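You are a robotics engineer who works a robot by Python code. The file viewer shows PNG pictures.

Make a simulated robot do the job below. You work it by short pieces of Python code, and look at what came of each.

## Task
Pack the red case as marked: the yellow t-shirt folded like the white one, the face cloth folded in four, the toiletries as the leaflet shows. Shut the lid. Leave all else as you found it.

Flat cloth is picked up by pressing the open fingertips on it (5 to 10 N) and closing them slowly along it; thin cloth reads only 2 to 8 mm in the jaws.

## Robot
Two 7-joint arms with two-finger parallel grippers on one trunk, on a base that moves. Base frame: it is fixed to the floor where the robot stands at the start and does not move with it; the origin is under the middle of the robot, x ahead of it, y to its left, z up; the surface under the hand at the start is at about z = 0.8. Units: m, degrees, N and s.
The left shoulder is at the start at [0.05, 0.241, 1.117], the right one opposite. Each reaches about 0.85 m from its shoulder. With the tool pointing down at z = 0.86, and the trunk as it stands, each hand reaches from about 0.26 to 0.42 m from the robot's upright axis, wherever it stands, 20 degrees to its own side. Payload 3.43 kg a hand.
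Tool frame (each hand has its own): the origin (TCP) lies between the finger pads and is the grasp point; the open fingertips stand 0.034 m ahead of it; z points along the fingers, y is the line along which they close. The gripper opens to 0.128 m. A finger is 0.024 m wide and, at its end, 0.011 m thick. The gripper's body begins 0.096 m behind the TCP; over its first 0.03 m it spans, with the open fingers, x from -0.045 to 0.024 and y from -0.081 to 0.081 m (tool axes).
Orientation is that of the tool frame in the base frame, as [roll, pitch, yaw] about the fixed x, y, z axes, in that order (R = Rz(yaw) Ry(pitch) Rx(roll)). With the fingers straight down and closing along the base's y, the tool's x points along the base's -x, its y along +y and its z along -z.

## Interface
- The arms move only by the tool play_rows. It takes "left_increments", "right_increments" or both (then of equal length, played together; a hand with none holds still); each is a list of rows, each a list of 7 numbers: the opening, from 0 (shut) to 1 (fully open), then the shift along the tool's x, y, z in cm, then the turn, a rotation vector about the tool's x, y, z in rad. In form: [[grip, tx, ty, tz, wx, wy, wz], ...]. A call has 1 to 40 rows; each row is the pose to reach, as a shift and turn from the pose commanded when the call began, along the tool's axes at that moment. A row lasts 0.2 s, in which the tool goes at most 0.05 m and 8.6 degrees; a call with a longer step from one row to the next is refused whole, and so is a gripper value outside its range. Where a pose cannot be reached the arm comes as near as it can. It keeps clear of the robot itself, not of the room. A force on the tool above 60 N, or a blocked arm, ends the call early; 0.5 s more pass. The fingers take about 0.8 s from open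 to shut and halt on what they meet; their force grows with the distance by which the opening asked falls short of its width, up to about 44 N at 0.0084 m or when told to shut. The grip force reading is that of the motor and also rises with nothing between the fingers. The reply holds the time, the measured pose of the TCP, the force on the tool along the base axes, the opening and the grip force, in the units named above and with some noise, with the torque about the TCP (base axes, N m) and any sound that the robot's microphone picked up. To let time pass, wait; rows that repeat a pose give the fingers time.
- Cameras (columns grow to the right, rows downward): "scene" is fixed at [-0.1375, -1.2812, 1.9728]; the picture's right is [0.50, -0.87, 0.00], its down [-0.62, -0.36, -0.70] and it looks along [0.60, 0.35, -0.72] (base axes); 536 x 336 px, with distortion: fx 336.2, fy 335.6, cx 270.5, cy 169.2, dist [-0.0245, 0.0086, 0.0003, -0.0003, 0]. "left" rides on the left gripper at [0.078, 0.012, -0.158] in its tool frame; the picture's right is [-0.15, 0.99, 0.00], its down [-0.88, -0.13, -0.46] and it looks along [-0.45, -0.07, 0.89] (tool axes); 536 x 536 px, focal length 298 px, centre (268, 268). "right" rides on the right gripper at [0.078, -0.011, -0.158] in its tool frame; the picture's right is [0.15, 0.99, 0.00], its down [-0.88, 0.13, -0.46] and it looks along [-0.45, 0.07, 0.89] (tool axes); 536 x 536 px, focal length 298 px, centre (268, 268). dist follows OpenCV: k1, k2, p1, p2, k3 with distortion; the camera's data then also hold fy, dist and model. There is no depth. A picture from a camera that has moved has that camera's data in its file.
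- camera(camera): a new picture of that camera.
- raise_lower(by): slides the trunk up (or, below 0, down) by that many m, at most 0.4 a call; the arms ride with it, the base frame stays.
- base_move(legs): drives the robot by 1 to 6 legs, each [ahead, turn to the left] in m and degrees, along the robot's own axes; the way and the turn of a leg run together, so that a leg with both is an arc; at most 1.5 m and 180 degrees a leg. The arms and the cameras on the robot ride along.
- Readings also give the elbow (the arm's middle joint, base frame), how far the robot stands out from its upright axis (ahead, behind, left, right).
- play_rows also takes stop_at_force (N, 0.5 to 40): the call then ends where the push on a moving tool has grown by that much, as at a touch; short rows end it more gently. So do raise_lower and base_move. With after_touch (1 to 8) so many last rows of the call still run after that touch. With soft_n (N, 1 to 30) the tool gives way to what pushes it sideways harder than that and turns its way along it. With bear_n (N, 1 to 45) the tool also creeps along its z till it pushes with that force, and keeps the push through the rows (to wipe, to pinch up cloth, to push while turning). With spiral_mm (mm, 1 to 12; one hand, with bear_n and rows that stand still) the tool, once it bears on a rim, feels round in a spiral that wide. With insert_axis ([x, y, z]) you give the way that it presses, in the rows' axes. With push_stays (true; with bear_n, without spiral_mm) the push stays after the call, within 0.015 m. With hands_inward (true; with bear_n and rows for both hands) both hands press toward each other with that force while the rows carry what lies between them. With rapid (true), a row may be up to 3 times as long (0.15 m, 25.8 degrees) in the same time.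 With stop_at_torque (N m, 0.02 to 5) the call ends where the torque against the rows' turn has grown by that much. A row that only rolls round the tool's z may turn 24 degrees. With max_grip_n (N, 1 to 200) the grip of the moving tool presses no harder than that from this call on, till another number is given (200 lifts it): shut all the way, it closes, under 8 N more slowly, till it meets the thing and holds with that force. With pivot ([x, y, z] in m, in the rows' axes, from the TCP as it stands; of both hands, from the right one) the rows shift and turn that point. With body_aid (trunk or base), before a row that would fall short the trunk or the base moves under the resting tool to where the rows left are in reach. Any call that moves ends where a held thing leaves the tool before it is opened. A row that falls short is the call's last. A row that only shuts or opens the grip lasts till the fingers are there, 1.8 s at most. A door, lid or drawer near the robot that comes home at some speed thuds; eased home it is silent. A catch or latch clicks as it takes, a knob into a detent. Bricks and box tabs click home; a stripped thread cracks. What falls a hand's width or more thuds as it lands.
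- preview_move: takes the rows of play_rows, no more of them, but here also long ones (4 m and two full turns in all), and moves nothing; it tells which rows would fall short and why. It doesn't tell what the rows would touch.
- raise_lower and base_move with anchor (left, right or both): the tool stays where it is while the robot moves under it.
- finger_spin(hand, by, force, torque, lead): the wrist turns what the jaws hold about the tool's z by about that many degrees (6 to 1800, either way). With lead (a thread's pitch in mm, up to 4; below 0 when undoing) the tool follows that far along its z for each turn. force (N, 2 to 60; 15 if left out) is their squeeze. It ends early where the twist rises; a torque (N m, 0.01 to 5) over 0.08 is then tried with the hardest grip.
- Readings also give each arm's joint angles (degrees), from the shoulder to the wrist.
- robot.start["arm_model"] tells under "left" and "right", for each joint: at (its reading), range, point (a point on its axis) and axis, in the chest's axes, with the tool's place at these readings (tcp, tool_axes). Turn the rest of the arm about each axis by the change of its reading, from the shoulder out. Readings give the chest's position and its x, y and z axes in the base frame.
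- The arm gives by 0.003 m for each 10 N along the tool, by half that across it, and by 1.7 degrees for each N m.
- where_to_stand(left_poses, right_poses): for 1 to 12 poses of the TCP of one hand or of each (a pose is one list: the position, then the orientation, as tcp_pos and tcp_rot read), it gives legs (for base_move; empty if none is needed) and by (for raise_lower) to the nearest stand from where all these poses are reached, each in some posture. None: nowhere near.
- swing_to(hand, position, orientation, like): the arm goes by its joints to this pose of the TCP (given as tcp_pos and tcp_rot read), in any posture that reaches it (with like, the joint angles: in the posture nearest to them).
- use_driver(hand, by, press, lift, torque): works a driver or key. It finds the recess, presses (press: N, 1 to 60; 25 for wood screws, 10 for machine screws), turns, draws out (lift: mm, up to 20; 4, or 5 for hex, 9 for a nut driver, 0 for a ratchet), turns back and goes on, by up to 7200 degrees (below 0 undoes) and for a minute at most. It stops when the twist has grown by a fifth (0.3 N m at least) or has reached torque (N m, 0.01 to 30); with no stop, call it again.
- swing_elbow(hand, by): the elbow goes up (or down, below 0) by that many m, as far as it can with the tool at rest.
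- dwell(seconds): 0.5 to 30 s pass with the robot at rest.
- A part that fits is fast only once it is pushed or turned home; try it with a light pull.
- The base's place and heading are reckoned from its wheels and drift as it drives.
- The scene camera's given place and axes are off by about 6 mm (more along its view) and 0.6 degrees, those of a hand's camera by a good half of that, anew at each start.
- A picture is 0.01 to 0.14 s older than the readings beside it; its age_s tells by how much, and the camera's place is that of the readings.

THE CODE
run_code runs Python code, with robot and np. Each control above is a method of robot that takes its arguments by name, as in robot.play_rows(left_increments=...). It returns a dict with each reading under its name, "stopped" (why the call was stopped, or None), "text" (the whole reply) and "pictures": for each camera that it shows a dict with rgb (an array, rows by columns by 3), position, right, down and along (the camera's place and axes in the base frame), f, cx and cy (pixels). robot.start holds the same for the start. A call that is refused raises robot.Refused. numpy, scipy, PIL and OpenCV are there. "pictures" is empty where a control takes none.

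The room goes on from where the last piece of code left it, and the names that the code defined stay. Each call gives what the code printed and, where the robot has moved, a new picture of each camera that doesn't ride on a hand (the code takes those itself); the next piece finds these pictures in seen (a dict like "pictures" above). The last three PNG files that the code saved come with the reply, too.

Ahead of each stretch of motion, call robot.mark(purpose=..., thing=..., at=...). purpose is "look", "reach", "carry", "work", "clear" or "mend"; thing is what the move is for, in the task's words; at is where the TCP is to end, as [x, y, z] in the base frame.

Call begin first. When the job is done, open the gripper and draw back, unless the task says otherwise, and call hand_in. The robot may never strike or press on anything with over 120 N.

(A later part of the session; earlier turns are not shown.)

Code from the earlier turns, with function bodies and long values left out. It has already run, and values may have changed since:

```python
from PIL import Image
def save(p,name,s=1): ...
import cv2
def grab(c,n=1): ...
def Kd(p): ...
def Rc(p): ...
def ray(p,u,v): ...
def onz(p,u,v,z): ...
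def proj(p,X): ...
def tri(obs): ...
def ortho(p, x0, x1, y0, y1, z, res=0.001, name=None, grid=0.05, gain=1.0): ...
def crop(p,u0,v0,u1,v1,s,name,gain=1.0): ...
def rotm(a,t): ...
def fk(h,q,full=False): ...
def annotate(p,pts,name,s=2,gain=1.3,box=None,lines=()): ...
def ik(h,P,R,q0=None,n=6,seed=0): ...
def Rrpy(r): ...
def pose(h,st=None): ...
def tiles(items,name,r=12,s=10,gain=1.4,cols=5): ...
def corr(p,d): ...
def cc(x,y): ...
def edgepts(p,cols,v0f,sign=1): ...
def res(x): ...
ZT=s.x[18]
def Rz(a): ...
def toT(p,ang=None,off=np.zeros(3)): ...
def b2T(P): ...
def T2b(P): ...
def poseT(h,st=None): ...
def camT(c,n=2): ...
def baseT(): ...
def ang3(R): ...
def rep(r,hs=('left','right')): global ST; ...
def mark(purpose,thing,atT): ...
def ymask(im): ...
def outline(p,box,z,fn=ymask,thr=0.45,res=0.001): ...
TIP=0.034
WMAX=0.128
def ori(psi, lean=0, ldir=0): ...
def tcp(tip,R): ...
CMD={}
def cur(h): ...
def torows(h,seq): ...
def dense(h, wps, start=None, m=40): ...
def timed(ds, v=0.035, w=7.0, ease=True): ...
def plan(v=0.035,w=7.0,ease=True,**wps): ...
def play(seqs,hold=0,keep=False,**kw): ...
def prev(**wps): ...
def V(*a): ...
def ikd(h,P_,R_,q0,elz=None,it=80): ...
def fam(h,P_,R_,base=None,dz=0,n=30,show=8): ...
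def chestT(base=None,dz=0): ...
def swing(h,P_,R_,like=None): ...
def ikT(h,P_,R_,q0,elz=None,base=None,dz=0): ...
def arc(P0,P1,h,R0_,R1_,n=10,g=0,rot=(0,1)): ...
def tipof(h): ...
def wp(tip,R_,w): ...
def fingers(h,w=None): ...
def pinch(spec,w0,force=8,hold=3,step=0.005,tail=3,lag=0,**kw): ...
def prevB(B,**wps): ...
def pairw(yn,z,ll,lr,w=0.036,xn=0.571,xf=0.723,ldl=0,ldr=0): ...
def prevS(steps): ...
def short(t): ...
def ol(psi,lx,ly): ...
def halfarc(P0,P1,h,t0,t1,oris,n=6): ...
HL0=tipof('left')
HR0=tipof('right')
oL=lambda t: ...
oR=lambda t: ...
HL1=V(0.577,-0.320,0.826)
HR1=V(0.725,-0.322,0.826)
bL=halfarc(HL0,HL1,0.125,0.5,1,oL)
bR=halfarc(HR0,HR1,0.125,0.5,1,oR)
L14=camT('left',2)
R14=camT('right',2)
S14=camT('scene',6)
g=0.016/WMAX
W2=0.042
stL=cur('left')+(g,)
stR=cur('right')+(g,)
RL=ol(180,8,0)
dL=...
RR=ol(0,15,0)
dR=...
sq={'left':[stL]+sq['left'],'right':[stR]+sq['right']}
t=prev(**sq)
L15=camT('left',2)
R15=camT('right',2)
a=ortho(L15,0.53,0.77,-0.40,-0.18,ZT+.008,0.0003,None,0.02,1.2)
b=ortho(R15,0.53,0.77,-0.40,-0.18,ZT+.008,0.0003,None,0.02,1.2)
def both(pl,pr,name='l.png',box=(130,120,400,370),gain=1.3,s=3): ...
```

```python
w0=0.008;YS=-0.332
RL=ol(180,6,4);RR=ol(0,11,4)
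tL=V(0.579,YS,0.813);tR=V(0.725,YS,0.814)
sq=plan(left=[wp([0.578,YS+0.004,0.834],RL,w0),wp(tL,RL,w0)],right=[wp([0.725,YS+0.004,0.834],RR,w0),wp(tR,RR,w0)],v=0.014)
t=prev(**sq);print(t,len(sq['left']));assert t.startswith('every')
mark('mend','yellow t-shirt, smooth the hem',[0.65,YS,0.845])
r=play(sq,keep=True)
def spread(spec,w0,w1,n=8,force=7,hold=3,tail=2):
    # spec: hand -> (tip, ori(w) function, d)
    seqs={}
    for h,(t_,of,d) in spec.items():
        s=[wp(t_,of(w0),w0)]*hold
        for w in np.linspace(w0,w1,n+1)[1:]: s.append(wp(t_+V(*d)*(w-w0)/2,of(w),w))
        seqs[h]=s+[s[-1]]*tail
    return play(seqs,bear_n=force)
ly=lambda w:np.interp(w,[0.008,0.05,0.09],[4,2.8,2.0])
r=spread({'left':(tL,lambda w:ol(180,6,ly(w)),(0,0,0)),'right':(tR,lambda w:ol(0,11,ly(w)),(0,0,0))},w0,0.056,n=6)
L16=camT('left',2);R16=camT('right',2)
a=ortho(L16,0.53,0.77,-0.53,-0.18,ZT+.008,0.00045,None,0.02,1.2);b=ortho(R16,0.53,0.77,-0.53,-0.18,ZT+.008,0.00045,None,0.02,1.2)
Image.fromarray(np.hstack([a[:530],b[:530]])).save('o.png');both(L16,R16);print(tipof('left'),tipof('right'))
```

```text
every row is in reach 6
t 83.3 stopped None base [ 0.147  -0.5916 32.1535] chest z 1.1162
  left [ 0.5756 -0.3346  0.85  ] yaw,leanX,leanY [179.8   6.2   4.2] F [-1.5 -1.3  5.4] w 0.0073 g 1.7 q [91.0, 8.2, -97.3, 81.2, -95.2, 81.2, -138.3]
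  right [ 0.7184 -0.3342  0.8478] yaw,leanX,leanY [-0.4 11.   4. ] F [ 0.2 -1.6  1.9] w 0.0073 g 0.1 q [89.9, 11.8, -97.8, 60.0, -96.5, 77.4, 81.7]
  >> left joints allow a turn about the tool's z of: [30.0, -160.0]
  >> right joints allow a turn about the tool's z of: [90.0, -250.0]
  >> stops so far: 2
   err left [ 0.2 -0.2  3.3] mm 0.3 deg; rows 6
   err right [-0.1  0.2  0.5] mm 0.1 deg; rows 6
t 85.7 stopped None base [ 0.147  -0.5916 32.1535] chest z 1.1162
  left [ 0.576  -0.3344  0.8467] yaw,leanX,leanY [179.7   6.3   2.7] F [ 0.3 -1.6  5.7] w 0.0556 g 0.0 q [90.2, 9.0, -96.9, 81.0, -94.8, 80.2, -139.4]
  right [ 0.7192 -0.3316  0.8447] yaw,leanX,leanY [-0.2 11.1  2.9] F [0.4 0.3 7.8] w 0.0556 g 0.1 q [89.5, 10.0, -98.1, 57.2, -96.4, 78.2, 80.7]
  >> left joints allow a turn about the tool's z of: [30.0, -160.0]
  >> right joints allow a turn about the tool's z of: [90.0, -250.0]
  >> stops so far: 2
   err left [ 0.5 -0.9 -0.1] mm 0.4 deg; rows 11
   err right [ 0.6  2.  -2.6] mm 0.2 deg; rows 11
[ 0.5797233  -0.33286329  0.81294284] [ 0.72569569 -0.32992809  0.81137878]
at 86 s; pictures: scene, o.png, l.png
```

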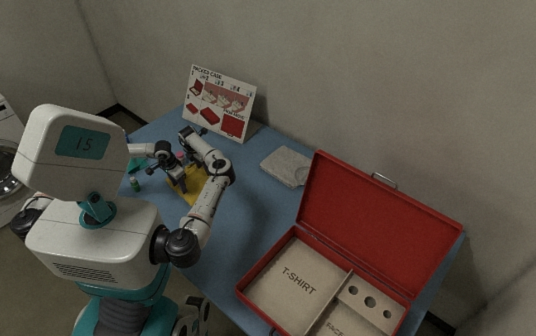

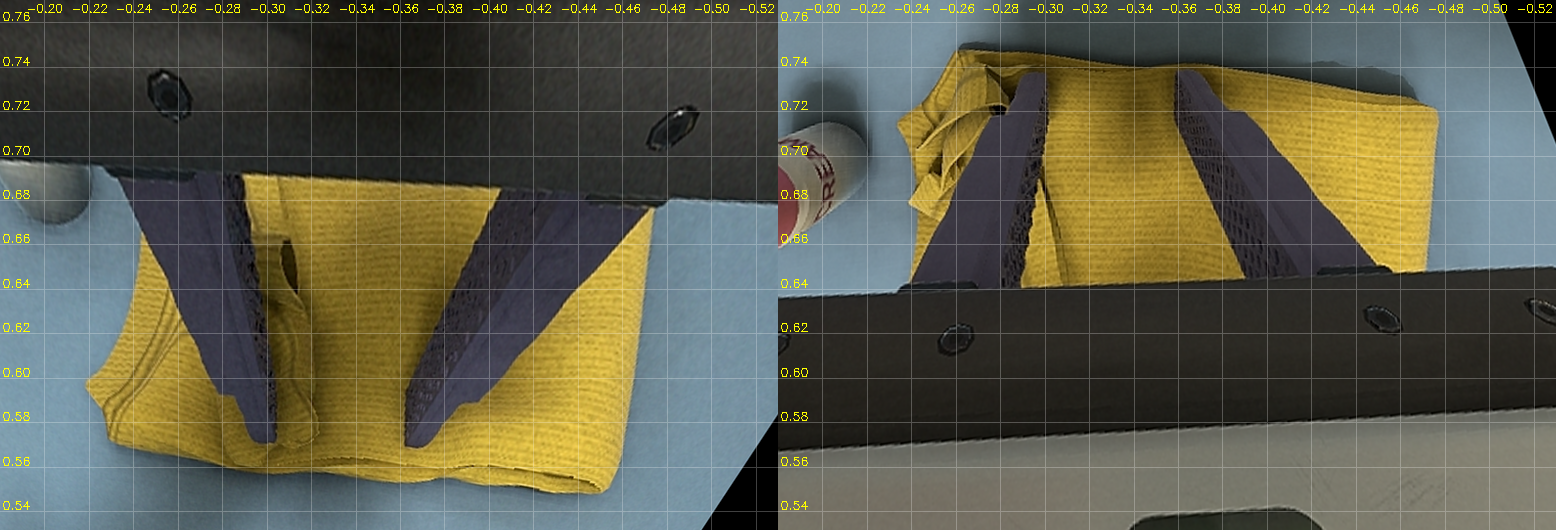

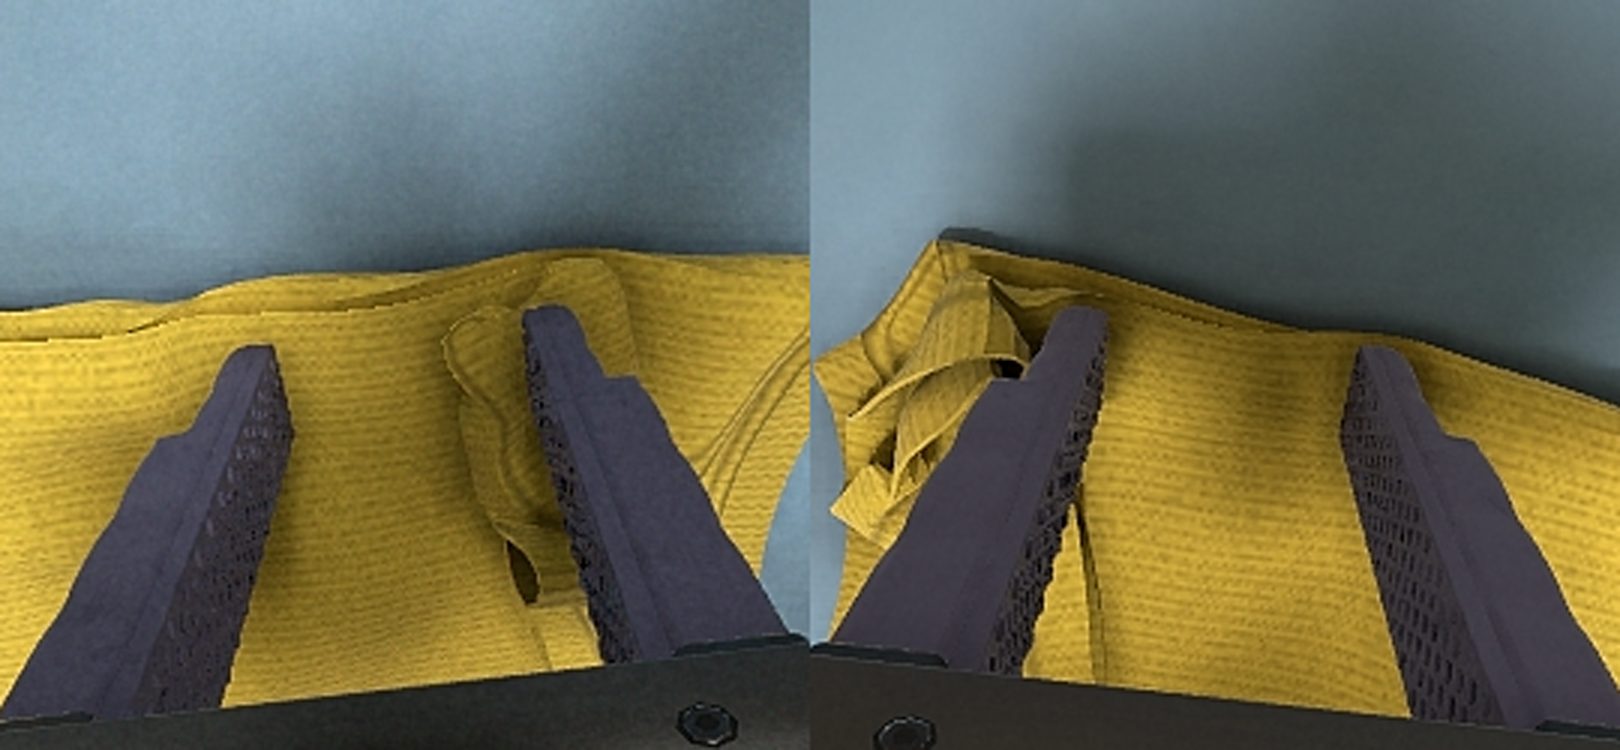

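```python
tL=tipof('left');tR=tipof('right')
for h in('left','right'):
    P_,R_=poseT(h);CMD[h]=(P_+R_[:,2]*0.002,R_)
sL=[wp(tL,ol(180,6,a),0.056) for a in (4,5.2,5.2)];sR=[wp(tR,ol(0,11,a),0.056) for a in (2.5,2.0,2.0)]
for w in np.linspace(0.056,0.118,9)[1:]:
    u=(w-0.056)/0.062
    sL.append(wp(tL+V(0,0.0*u,0),ol(180,6,np.interp(u,[0,.4,1],[5.2,4,1.5])),w));sR.append(wp(tR+V(0,-0.002*u,0),ol(0,11,np.interp(u,[0,1],[2,0.3])),w))
t=prev(left=sL,right=sR);print(t);assert t.startswith('every')
r=play({'left':sL,'right':sR},hold=2,bear_n=8)
L17=camT('left',2);R17=camT('right',2)
a=ortho(L17,0.53,0.77,-0.53,-0.18,ZT+.008,0.00045,None,0.02,1.2);b=ortho(R17,0.53,0.77,-0.53,-0.18,ZT+.008,0.00045,None,0.02,1.2)
Image.fromarray(np.hstack([a[:530],b[:530]])).save('o.png');both(L17,R17,box=(60,120,470,370),s=2);print(tipof('left'),tipof('right'))
```

```text
every row is in reach
t 88.6 stopped None base [ 0.147  -0.5915 32.1535] chest z 1.1163
  left [ 0.5767 -0.3328  0.8432] yaw,leanX,leanY [-179.6    6.     0.9] F [-0.4  2.8  6.2] w 0.1172 g 0.0 q [89.4, 9.6, -96.3, 80.1, -93.9, 79.5, -140.4]
  right [ 0.7195 -0.3326  0.8426] yaw,leanX,leanY [ 0.3 11.2 -0.2] F [-0.7 -0.8  8.9] w 0.1183 g 0.1 q [89.5, 7.2, -98.8, 53.1, -96.1, 80.5, 79.0]
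  >> left joints allow a turn about the tool's z of: [30.0, -170.0]
  >> right joints allow a turn about the tool's z of: [90.0, -250.0]
  >> stops so far: 2
   err left [ 0.5  1.  -3.5] mm 0.7 deg; rows 13
   err right [ 0.3 -0.5 -2.2] mm 0.6 deg; rows 13
[ 0.58024828 -0.33222983  0.80939043] [ 0.72613349 -0.33265668  0.80924773]
at 89 s; pictures: scene, o.png, l.png
```

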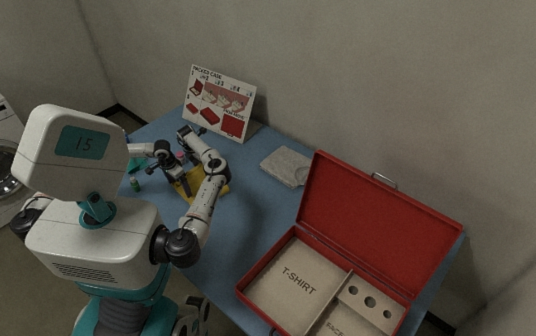

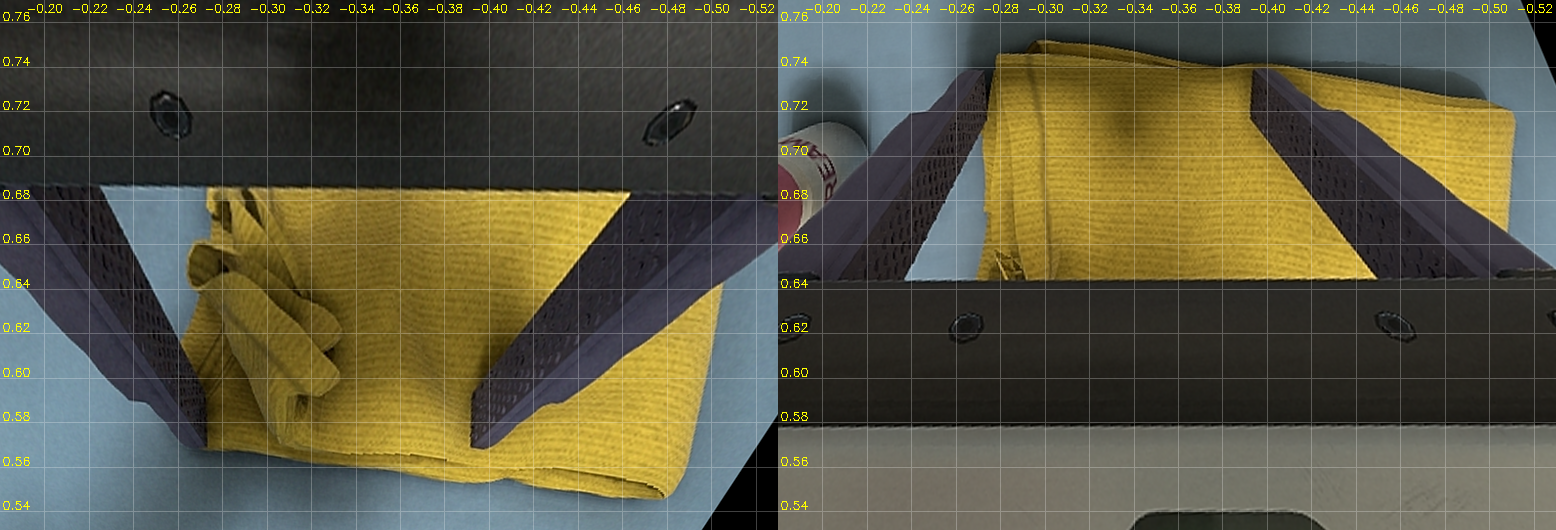

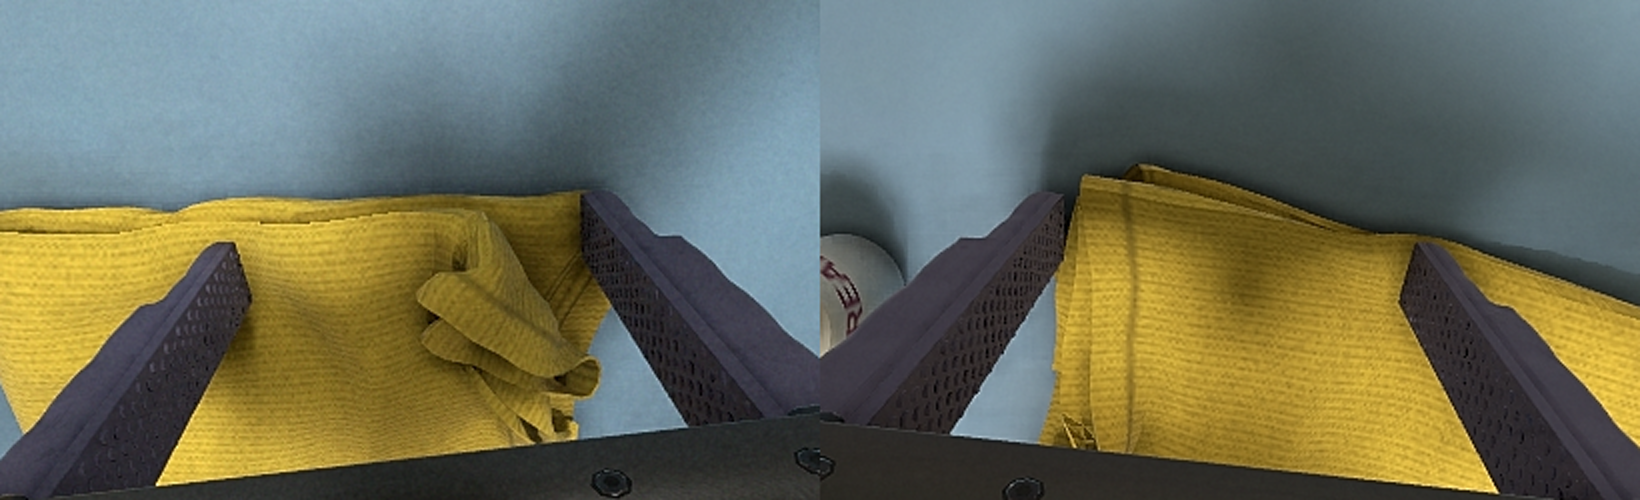

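```python
P_,R_=poseT('left');CMD['left']=(P_+R_[:,2]*0.002,R_)
w0=0.008;tL=V(0.588,-0.359,0.814);RL=ol(180,10,4)
sq=plan(left=[wp([0.582,-0.338,0.832],ol(180,8,2),0.112),wp([0.586,-0.356,0.845],RL,0.05),wp([0.588,-0.359,0.836],RL,w0),wp(tL,RL,w0)],v=0.011)
t=prev(**sq);print(t,len(sq['left']));assert t.startswith('every')
mark('mend','yellow t-shirt, smooth the near hem corner',[0.585,-0.305,0.845])
r=play(sq,keep=True)
L18=camT('left',2);annotate(L18,[],'l.png',3,1.3,(100,100,440,360),fingers('left'))
```

```text
every row is in reach 9
t 90.9 stopped None base [ 0.147  -0.5916 32.1535] chest z 1.1163
  left [ 0.5812 -0.3612  0.8464] yaw,leanX,leanY [179.5   9.7   4.5] F [ 1.3 -0.9  1.6] w 0.0084 g 0.0 q [90.7, 6.0, -97.9, 83.6, -98.7, 78.8, -133.0]
  >> left joints allow a turn about the tool's z of: [40.0, -190.0]
  >> stops so far: 2
   err left [-0.9  0.1 -1. ] mm 0.6 deg; rows 9
at 91 s; pictures: scene, l.png
```

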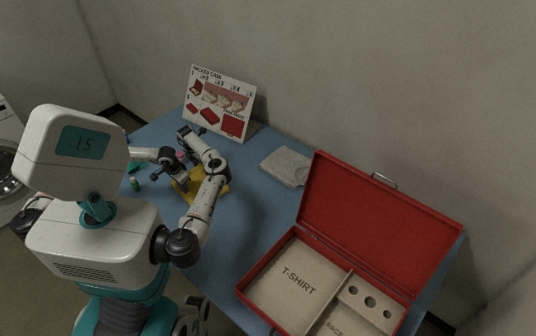

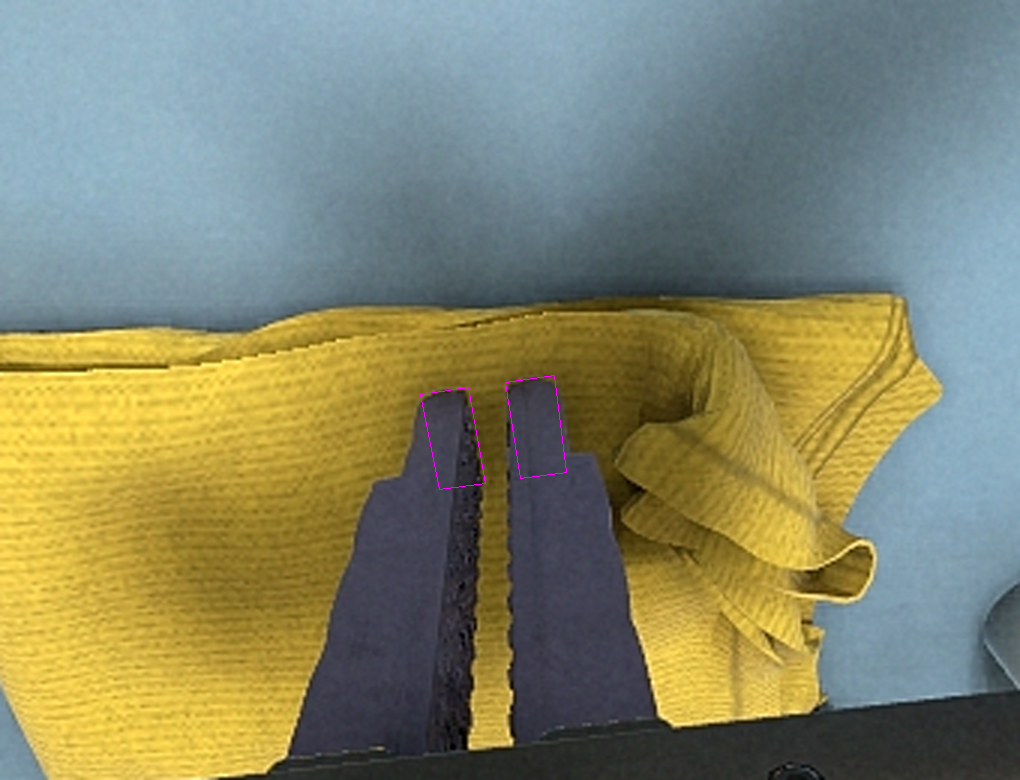

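```python
ly=lambda w:np.interp(w,[0.008,0.05,0.08,0.118],[4,2.5,1.3,0.3])
r=spread({'left':(tL,lambda w:ol(180,10,ly(w)),(0.04,1,0))},w0,0.118,n=13,force=8)
L19=camT('left',2);R19=camT('right',2)
a=ortho(L19,0.53,0.77,-0.53,-0.18,ZT+.008,0.00045,None,0.02,1.2);b=ortho(R19,0.53,0.77,-0.53,-0.18,ZT+.008,0.00045,None,0.02,1.2)
Image.fromarray(np.hstack([a[:530],b[:530]])).save('o.png');both(L19,R19,box=(60,120,470,370),s=2);print(tipof('left'),tipof('right'))
```

```text
t 95.0 stopped None base [ 0.147  -0.5916 32.1535] chest z 1.1162
  left [ 0.5854 -0.3061  0.8432] yaw,leanX,leanY [179.6   9.9  -0.4] F [ 0.2 -3.4  6.9] w 0.1186 g 0.6 q [89.0, 14.2, -96.1, 81.6, -95.6, 75.4, -144.0]
  >> left joints allow a turn about the tool's z of: [20.0, -160.0]
  >> stops so far: 2
   err left [ 1.1 -1.9 -4.3] mm 0.8 deg; rows 18
[ 0.59123813 -0.30628806  0.80970674] [ 0.72600176 -0.33359618  0.80934773]
at 95 s; pictures: scene, o.png, l.png
```

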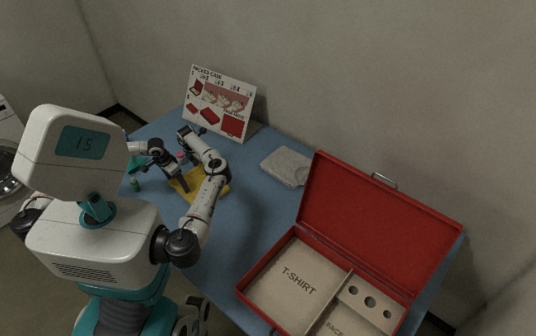

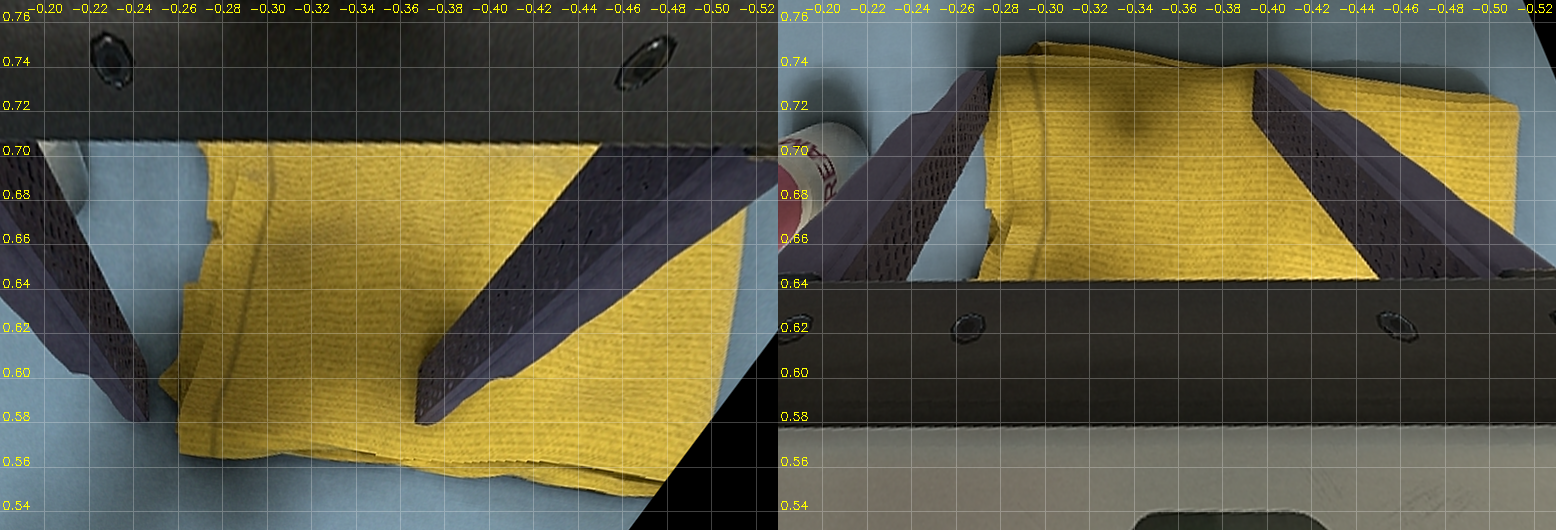

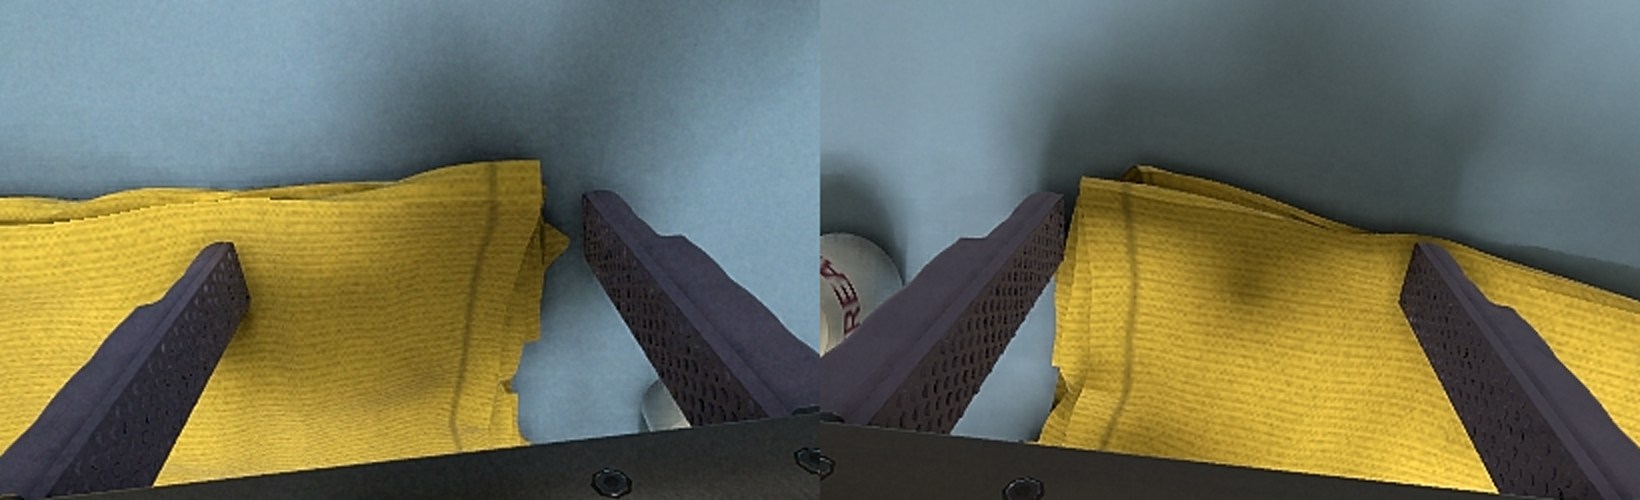

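```python
for h in('left','right'):
    P_,R_=poseT(h);CMD[h]=(P_+R_[:,2]*0.002,R_)
W3=0.037;ax=V(0.096,0.995,0)
RL=ori(174.5,6,-5.5);RR=ori(-5.5,9,-5.5)
tL=V(0.585,-0.279,0.812)-ax*W3/2;tR=V(0.731,-0.301,0.812)-ax*W3/2
sq=plan(left=[wp([0.589,-0.305,0.825],ol(179,9,0),0.115),wp(tL+[0,0,0.022],RL,0.06),wp(tL+[0,0,0.012],RL,W3),wp(tL,RL,W3)],
        right=[wp([0.727,-0.331,0.825],ol(-1,11,0),0.115),wp(tR+[0,0,0.022],RR,0.06),wp(tR+[0,0,0.012],RR,W3),wp(tR,RR,W3)],v=0.008)
t=prev(**sq);print(t,len(sq['left']));assert t.startswith('every')
mark('reach','yellow t-shirt, all layers at the shoulders',(tL+tR)/2+[0,0,TIP])
r=play(sq,hold=1,keep=True)
L20=camT('left',2);R20=camT('right',2);both(L20,R20)
```

```text
every row is in reach 9
t 97.0 stopped None base [ 0.147  -0.5916 32.1535] chest z 1.1163
  left [ 0.5787 -0.2952  0.844 ] yaw,leanX,leanY [174.9   6.1   0.7] F [-0.6 -0.5  2.8] w 0.0374 g 0.0 q [89.5, 13.5, -96.3, 78.9, -93.2, 78.9, -151.1]
  right [ 0.7239 -0.3192  0.8442] yaw,leanX,leanY [-5.8  9.  -0.6] F [ 0.8 -1.1  2.8] w 0.0371 g 0.0 q [88.7, 2.1, -97.5, 42.4, -94.1, 82.0, 79.1]
  >> left joints allow a turn about the tool's z of: [20.0, -320.0]
  >> right joints allow a turn about the tool's z of: [90.0, -250.0]
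  >> stops so far: 2
   err left [-1.   1.9 -1.8] mm 1.3 deg; rows 10
   err right [-0.1 -0.3 -1.4] mm 0.4 deg; rows 10
at 97 s; pictures: scene, l.png
```

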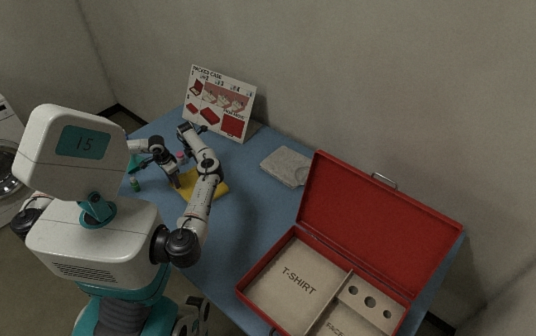

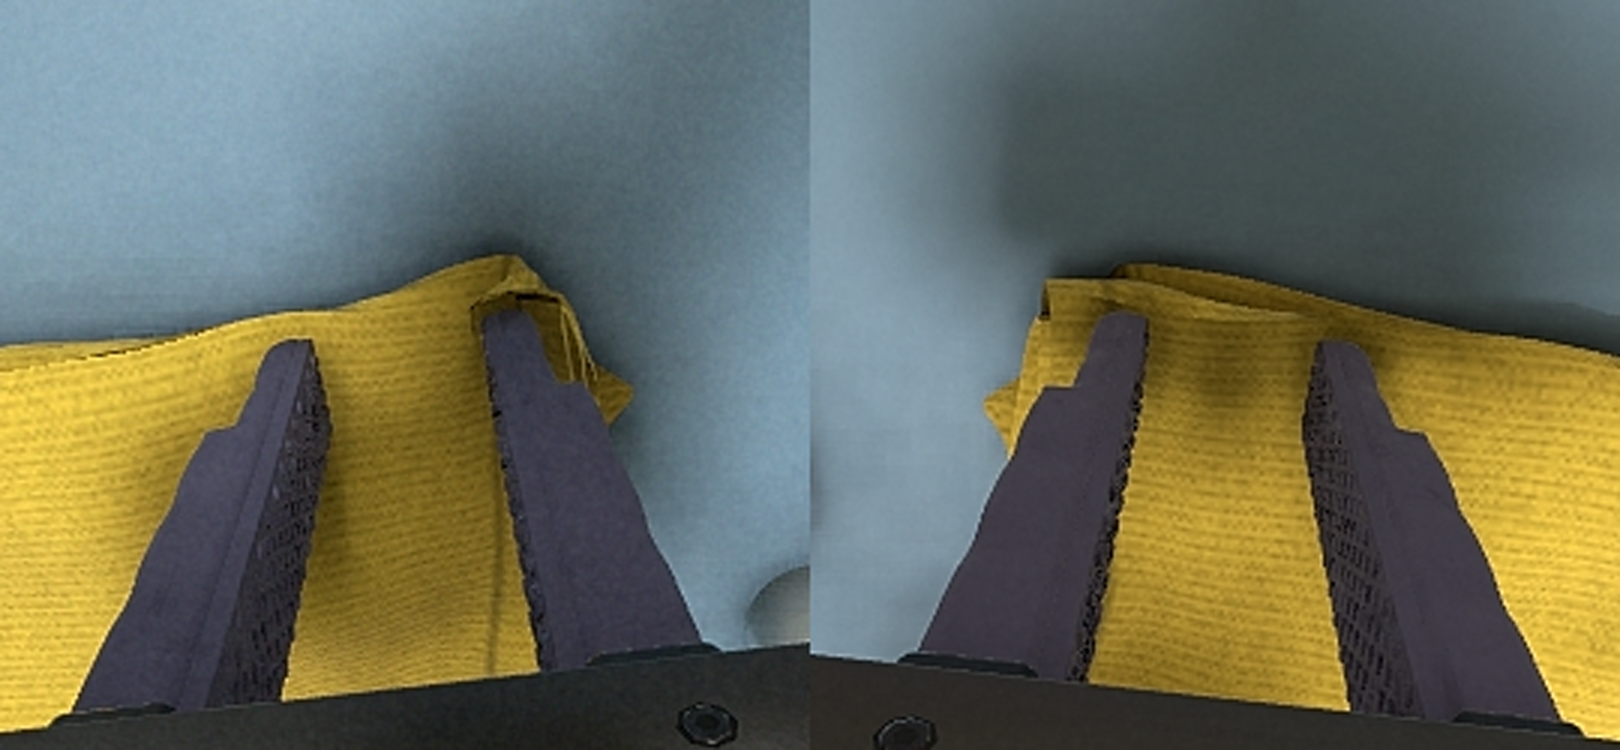

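```python
RL=rotm([1,0,0],np.radians(1.8))@ori(174.5,6,-5.5);print(ang3(RL))
mark('work','yellow t-shirt, pinch all layers',(tL+tR)/2+[0,-0.017,TIP])
r=pinch({'left':(tcp(tL,RL),RL,-ax),'right':(tcp(tR,RR),RR,-ax)},W3,force=10,tail=4,step=0.004)
L21=camT('left',2);R21=camT('right',2);both(L21,R21);print(tipof('left'),tipof('right'))
a=ortho(L21,0.53,0.77,-0.53,-0.18,ZT+.008,0.00045,None,0.02,1.2);b=ortho(R21,0.53,0.77,-0.53,-0.18,ZT+.008,0.00045,None,0.02,1.2)
Image.fromarray(np.hstack([a[:530],b[:530]])).save('o.png')
```

```text
[174.3   6.    1.2]
t 99.9 stopped None base [ 0.147  -0.5915 32.1535] chest z 1.1162
  left [ 0.579  -0.3108  0.842 ] yaw,leanX,leanY [174.9   6.4   2.6] F [ 0.   3.1 10.2] w 0.0053 g 6.0 q [89.7, 11.0, -97.1, 79.5, -94.9, 79.4, -147.6]
  right [ 0.7232 -0.334   0.8416] yaw,leanX,leanY [-5.8  8.9 -0.2] F [-1.1  2.1 10.2] w 0.0049 g 6.1 q [88.8, 6.6, -97.7, 49.4, -94.5, 81.3, 81.6]
  >> left joints allow a turn about the tool's z of: [20.0, -320.0]
  >> right joints allow a turn about the tool's z of: [90.0, -250.0]
  >> stops so far: 2
   err left [ 1.   4.2 -3.8] mm 1.6 deg; rows 13
   err right [ 0.9  1.8 -4. ] mm 0.7 deg; rows 13
[ 0.58281011 -0.30922792  0.80824522] [ 0.72843006 -0.33415618  0.80801187]
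at 100 s; pictures: scene, l.png, o.png
```

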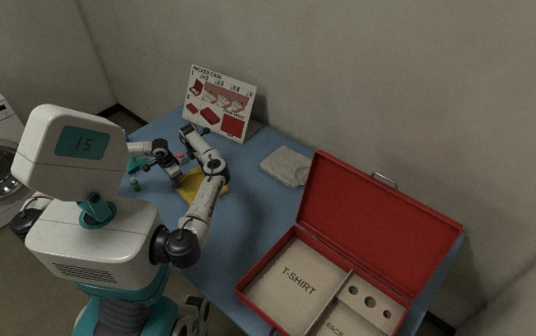

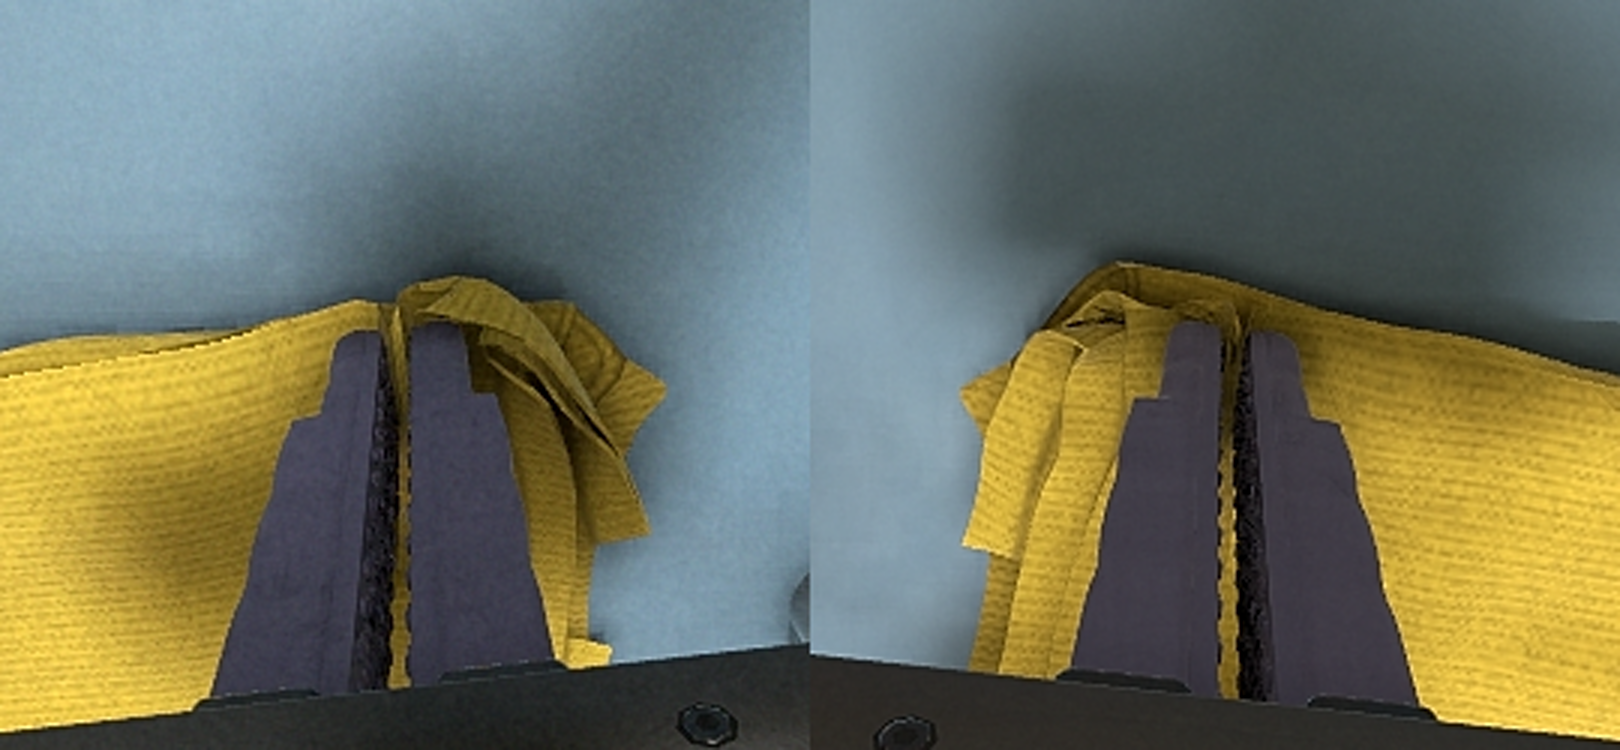

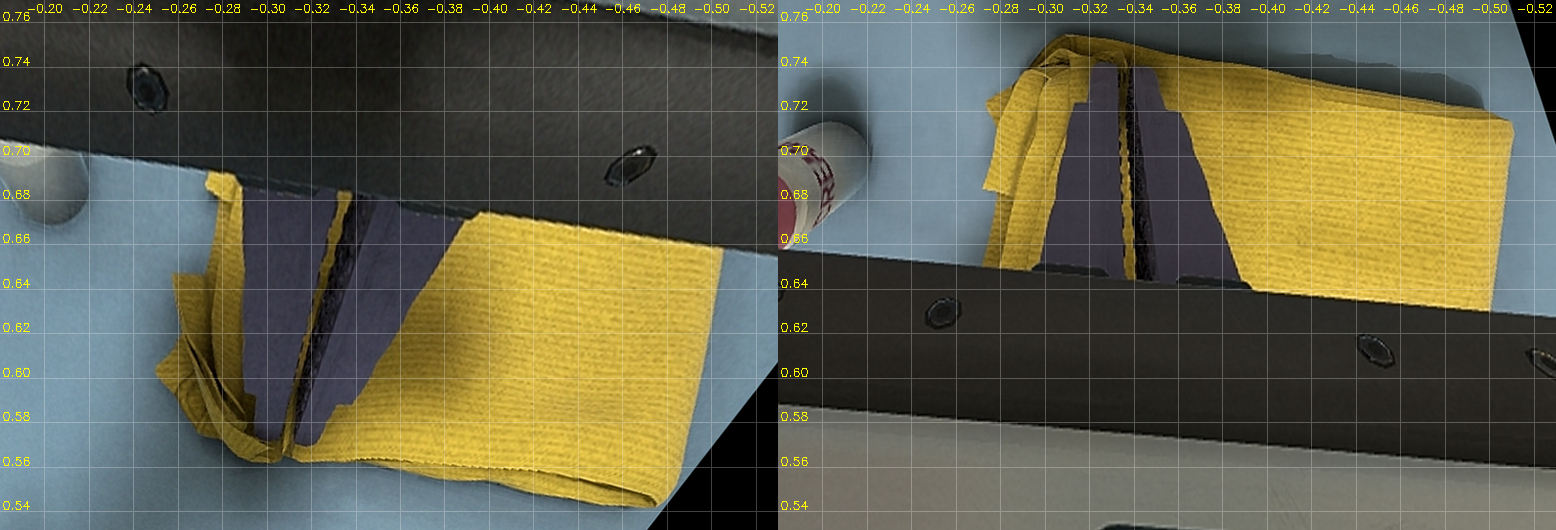

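```python
tL=tipof('left');tR=tipof('right')
RL=rotm([1,0,0],np.radians(0.8))@ori(174.5,6,-5.5)
for h,R_ in(('left',RL),('right',RR)):
    P_,R2=poseT(h);CMD[h]=(P_+R2[:,2]*0.002,R2)
mark('mend','yellow t-shirt, lay the hem back',(tL+tR)/2+[0,0.025,TIP])
r=spread({'left':(tL,lambda w:RL,ax),'right':(tR,lambda w:rotm([1,0,0],np.radians(0.5))@RR,ax)},0.012,0.07,n=8,force=7,hold=1,tail=1)
L22=camT('left',2);R22=camT('right',2);both(L22,R22);print(tipof('left'),tipof('right'))
a=ortho(L22,0.52,0.77,-0.53,-0.18,ZT+.008,0.00045,None,0.02,1.2);b=ortho(R22,0.52,0.77,-0.53,-0.18,ZT+.008,0.00045,None,0.02,1.2)
Image.fromarray(np.hstack([a[:550],b[:550]])).save('o.png')
```

```text
t 102.3 stopped None base [ 0.147  -0.5916 32.1535] chest z 1.1162
  left [ 0.5817 -0.2843  0.8412] yaw,leanX,leanY [174.1   5.7  -0.6] F [ 0.6 -2.   5.8] w 0.0703 g 0.8 q [88.7, 14.1, -95.7, 76.4, -92.1, 78.7, -155.3]
  right [ 0.7266 -0.3084  0.8408] yaw,leanX,leanY [-5.6  8.7 -1.4] F [ 0.2 -2.4  5.5] w 0.07 g 1.0 q [87.7, -3.4, -97.3, 32.2, -93.7, 82.4, 74.2]
  >> left joints allow a turn about the tool's z of: [10.0, -330.0]
  >> right joints allow a turn about the tool's z of: [90.0, -240.0]
  >> stops so far: 2
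   err left [-0.4 -3.8 -0.9] mm 0.9 deg; rows 10
   err right [ 0.6 -3.3 -0.8] mm 1.0 deg; rows 10
[ 0.58503813 -0.28462671  0.80736811] [ 0.73170609 -0.30919744  0.80720151]
at 102 s; pictures: scene, l.png, o.png
```

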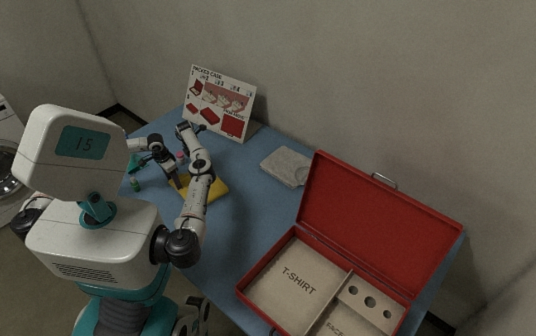

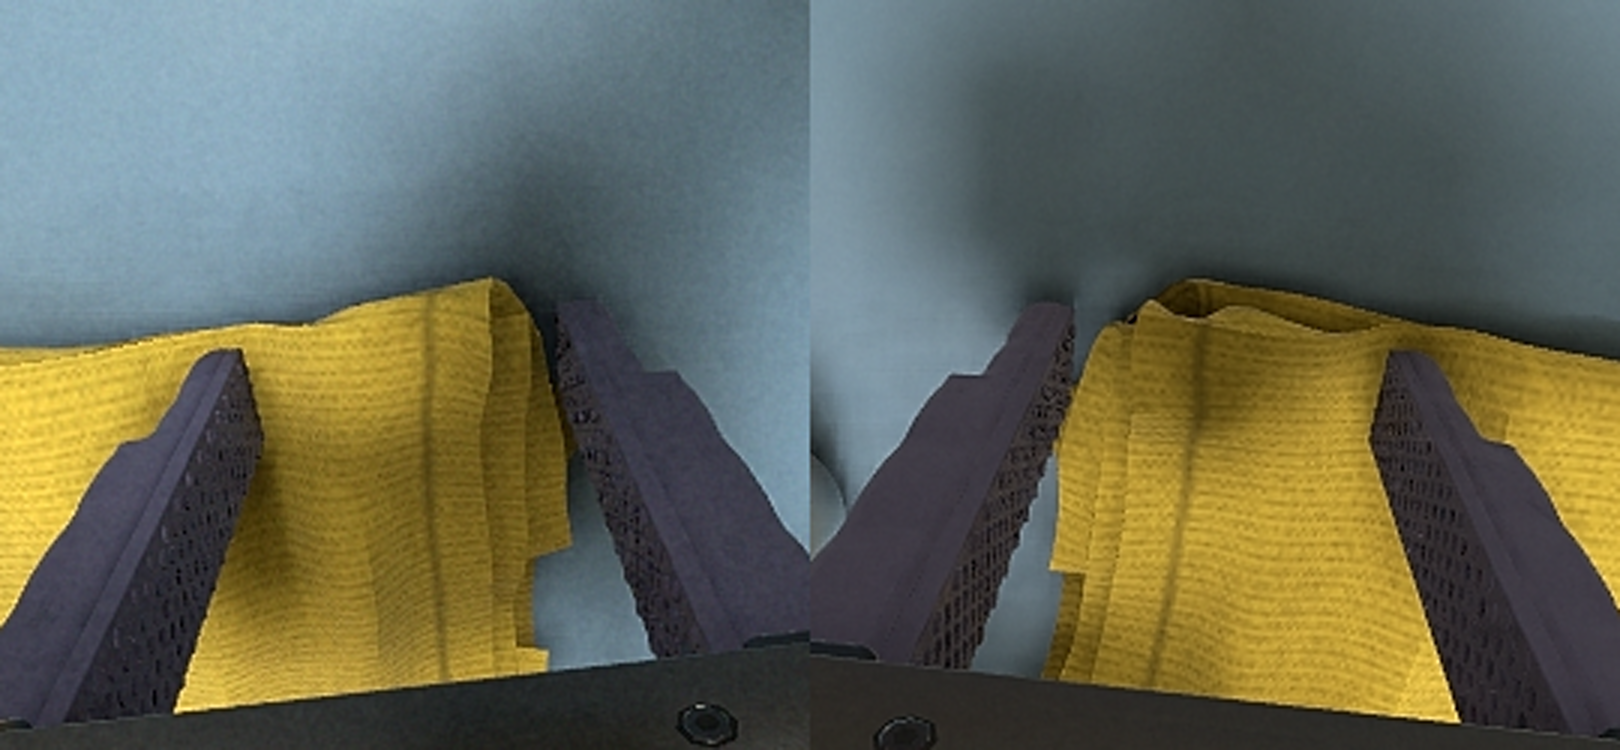

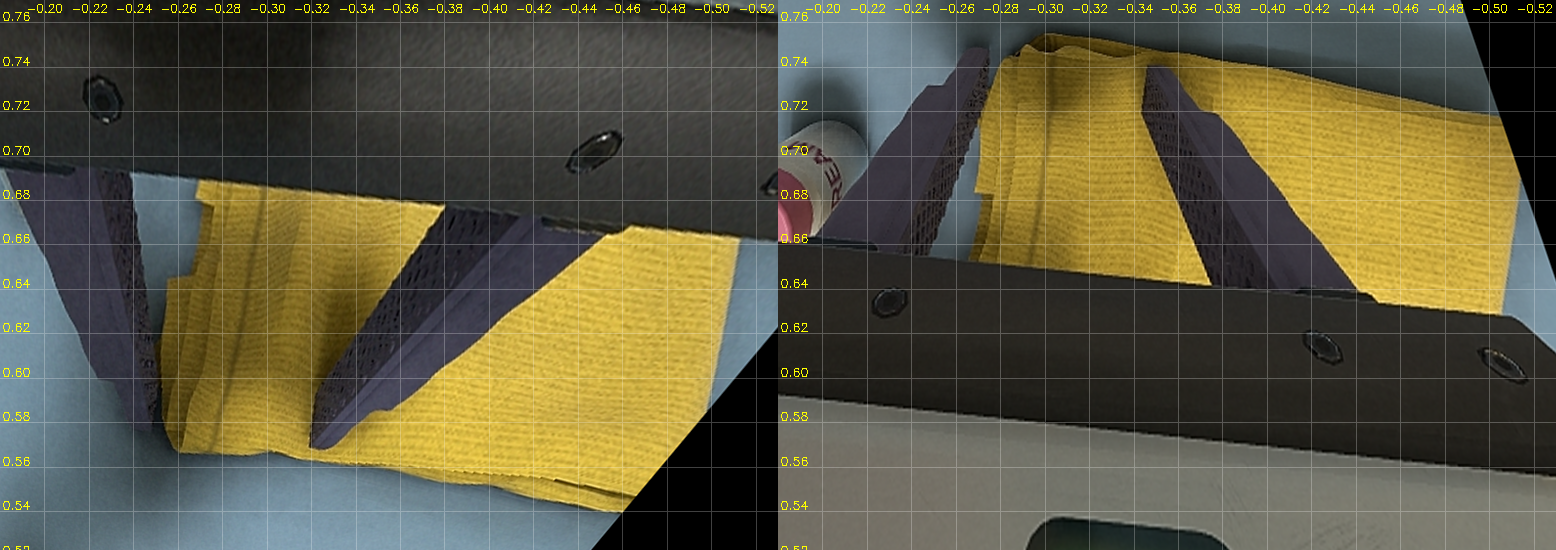

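```python
for h in('left','right'):
    P_,R2=poseT(h);CMD[h]=(P_+R2[:,2]*0.002,R2)
th=-9;ax=V(-np.sin(np.radians(th)),np.cos(np.radians(th)),0);ex=V(ax[1],-ax[0],0);W3=0.036
cN=V(0.539,-0.484,0.813);cF=V(0.716,-0.513,0.813)
tL=cN+ex*0.021+ax*(0.008+W3/2);tR=cF-ex*0.019+ax*(0.008+W3/2);print(tL,tR)
tl0=tipof('left');tr0=tipof('right')
for ll in (8,12,16,20):
    RL=ori(180+th,ll,th);RR=ori(th,0,th)
    sq=plan(left=[wp(tl0+[0,0,0.022],poseT('left')[1],0.07),wp([0.572,-0.38,0.85],ori(172,ll,-15),0.05),wp(tL+[0,0,0.028],RL,W3),wp(tL,RL,W3)],
        right=[wp(tr0+[0,0,0.022],poseT('right')[1],0.07),wp([0.715,-0.40,0.85],ori(-7,4,-7),0.05),wp(tR+[0,0,0.028],RR,W3),wp(tR,RR,W3)],v=0.025)
    print(ll,short(prev(**sq)))
```

```text
[ 0.56380875 -0.46160523  0.813     ] [ 0.70130122 -0.48434785  0.813     ]
8 every row is in reach
12 every row is in reach
16 every row is in reach
20 every row is in reach
at 102 s; pictures: scene
```

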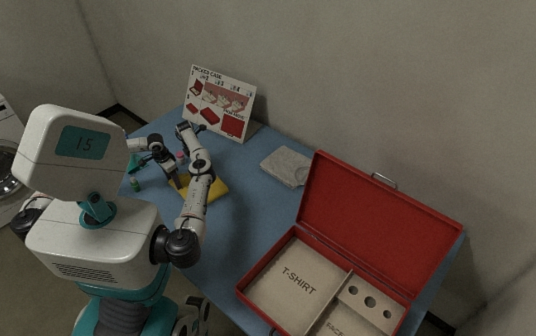

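```python
ll=9;RL=ori(180+th,ll,th);RR=ori(th,0,th)
sq=plan(left=[wp(tl0+[0,0,0.024],poseT('left')[1],0.07),wp([0.574,-0.37,0.848],ori(172,ll,-15),0.055),wp(tL+[0,0.0,0.022],RL,W3)],
        right=[wp(tr0+[0,0,0.024],poseT('right')[1],0.07),wp([0.716,-0.39,0.848],ori(-7,4,-7),0.055),wp(tR+[0,0.0,0.022],RR,W3)],v=0.028)
t=prev(**sq);print(t,len(sq['left']));assert t.startswith('every')
mark('reach','yellow t-shirt, closed fold',(tL+tR)/2+[0,0,TIP])
r=play(sq,keep=True)
L23=camT('left',2);R23=camT('right',2);both(L23,R23)
a=ortho(L23,0.50,0.75,-0.56,-0.36,ZT+.010,0.00033,None,0.02,1.2);b=ortho(R23,0.50,0.75,-0.56,-0.36,ZT+.010,0.00033,None,0.02,1.2)
Image.fromarray(np.hstack([a[:750],b[:750]])).save('o.png')
```

```text
every row is in reach 10
t 105.1 stopped None base [ 0.147  -0.5916 32.1535] chest z 1.1162
  left [ 0.5587 -0.4589  0.8634] yaw,leanX,leanY [170.8   8.6  -0.7] F [-0.6 -1.4 -0.2] w 0.035 g 0.0 q [91.3, -1.8, -94.9, 86.6, -95.2, 79.8, -132.1]
  right [ 0.7015 -0.4836  0.8648] yaw,leanX,leanY [-8.8  0.2  0.6] F [ 2.5 -1.4 -2. ] w 0.035 g 0.0 q [90.9, 37.8, -94.2, 85.8, -89.0, 85.8, 88.8]
  >> left joints allow a turn about the tool's z of: [40.0, -320.0]
  >> right joints allow a turn about the tool's z of: [80.0, -260.0]
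  >> stops so far: 2
   err left [ 0.1  1.8 -5.2] mm 0.8 deg; rows 10
   err right [ 0.2  0.7 -4.2] mm 0.6 deg; rows 10
at 105 s; pictures: scene, l.png, o.png
```

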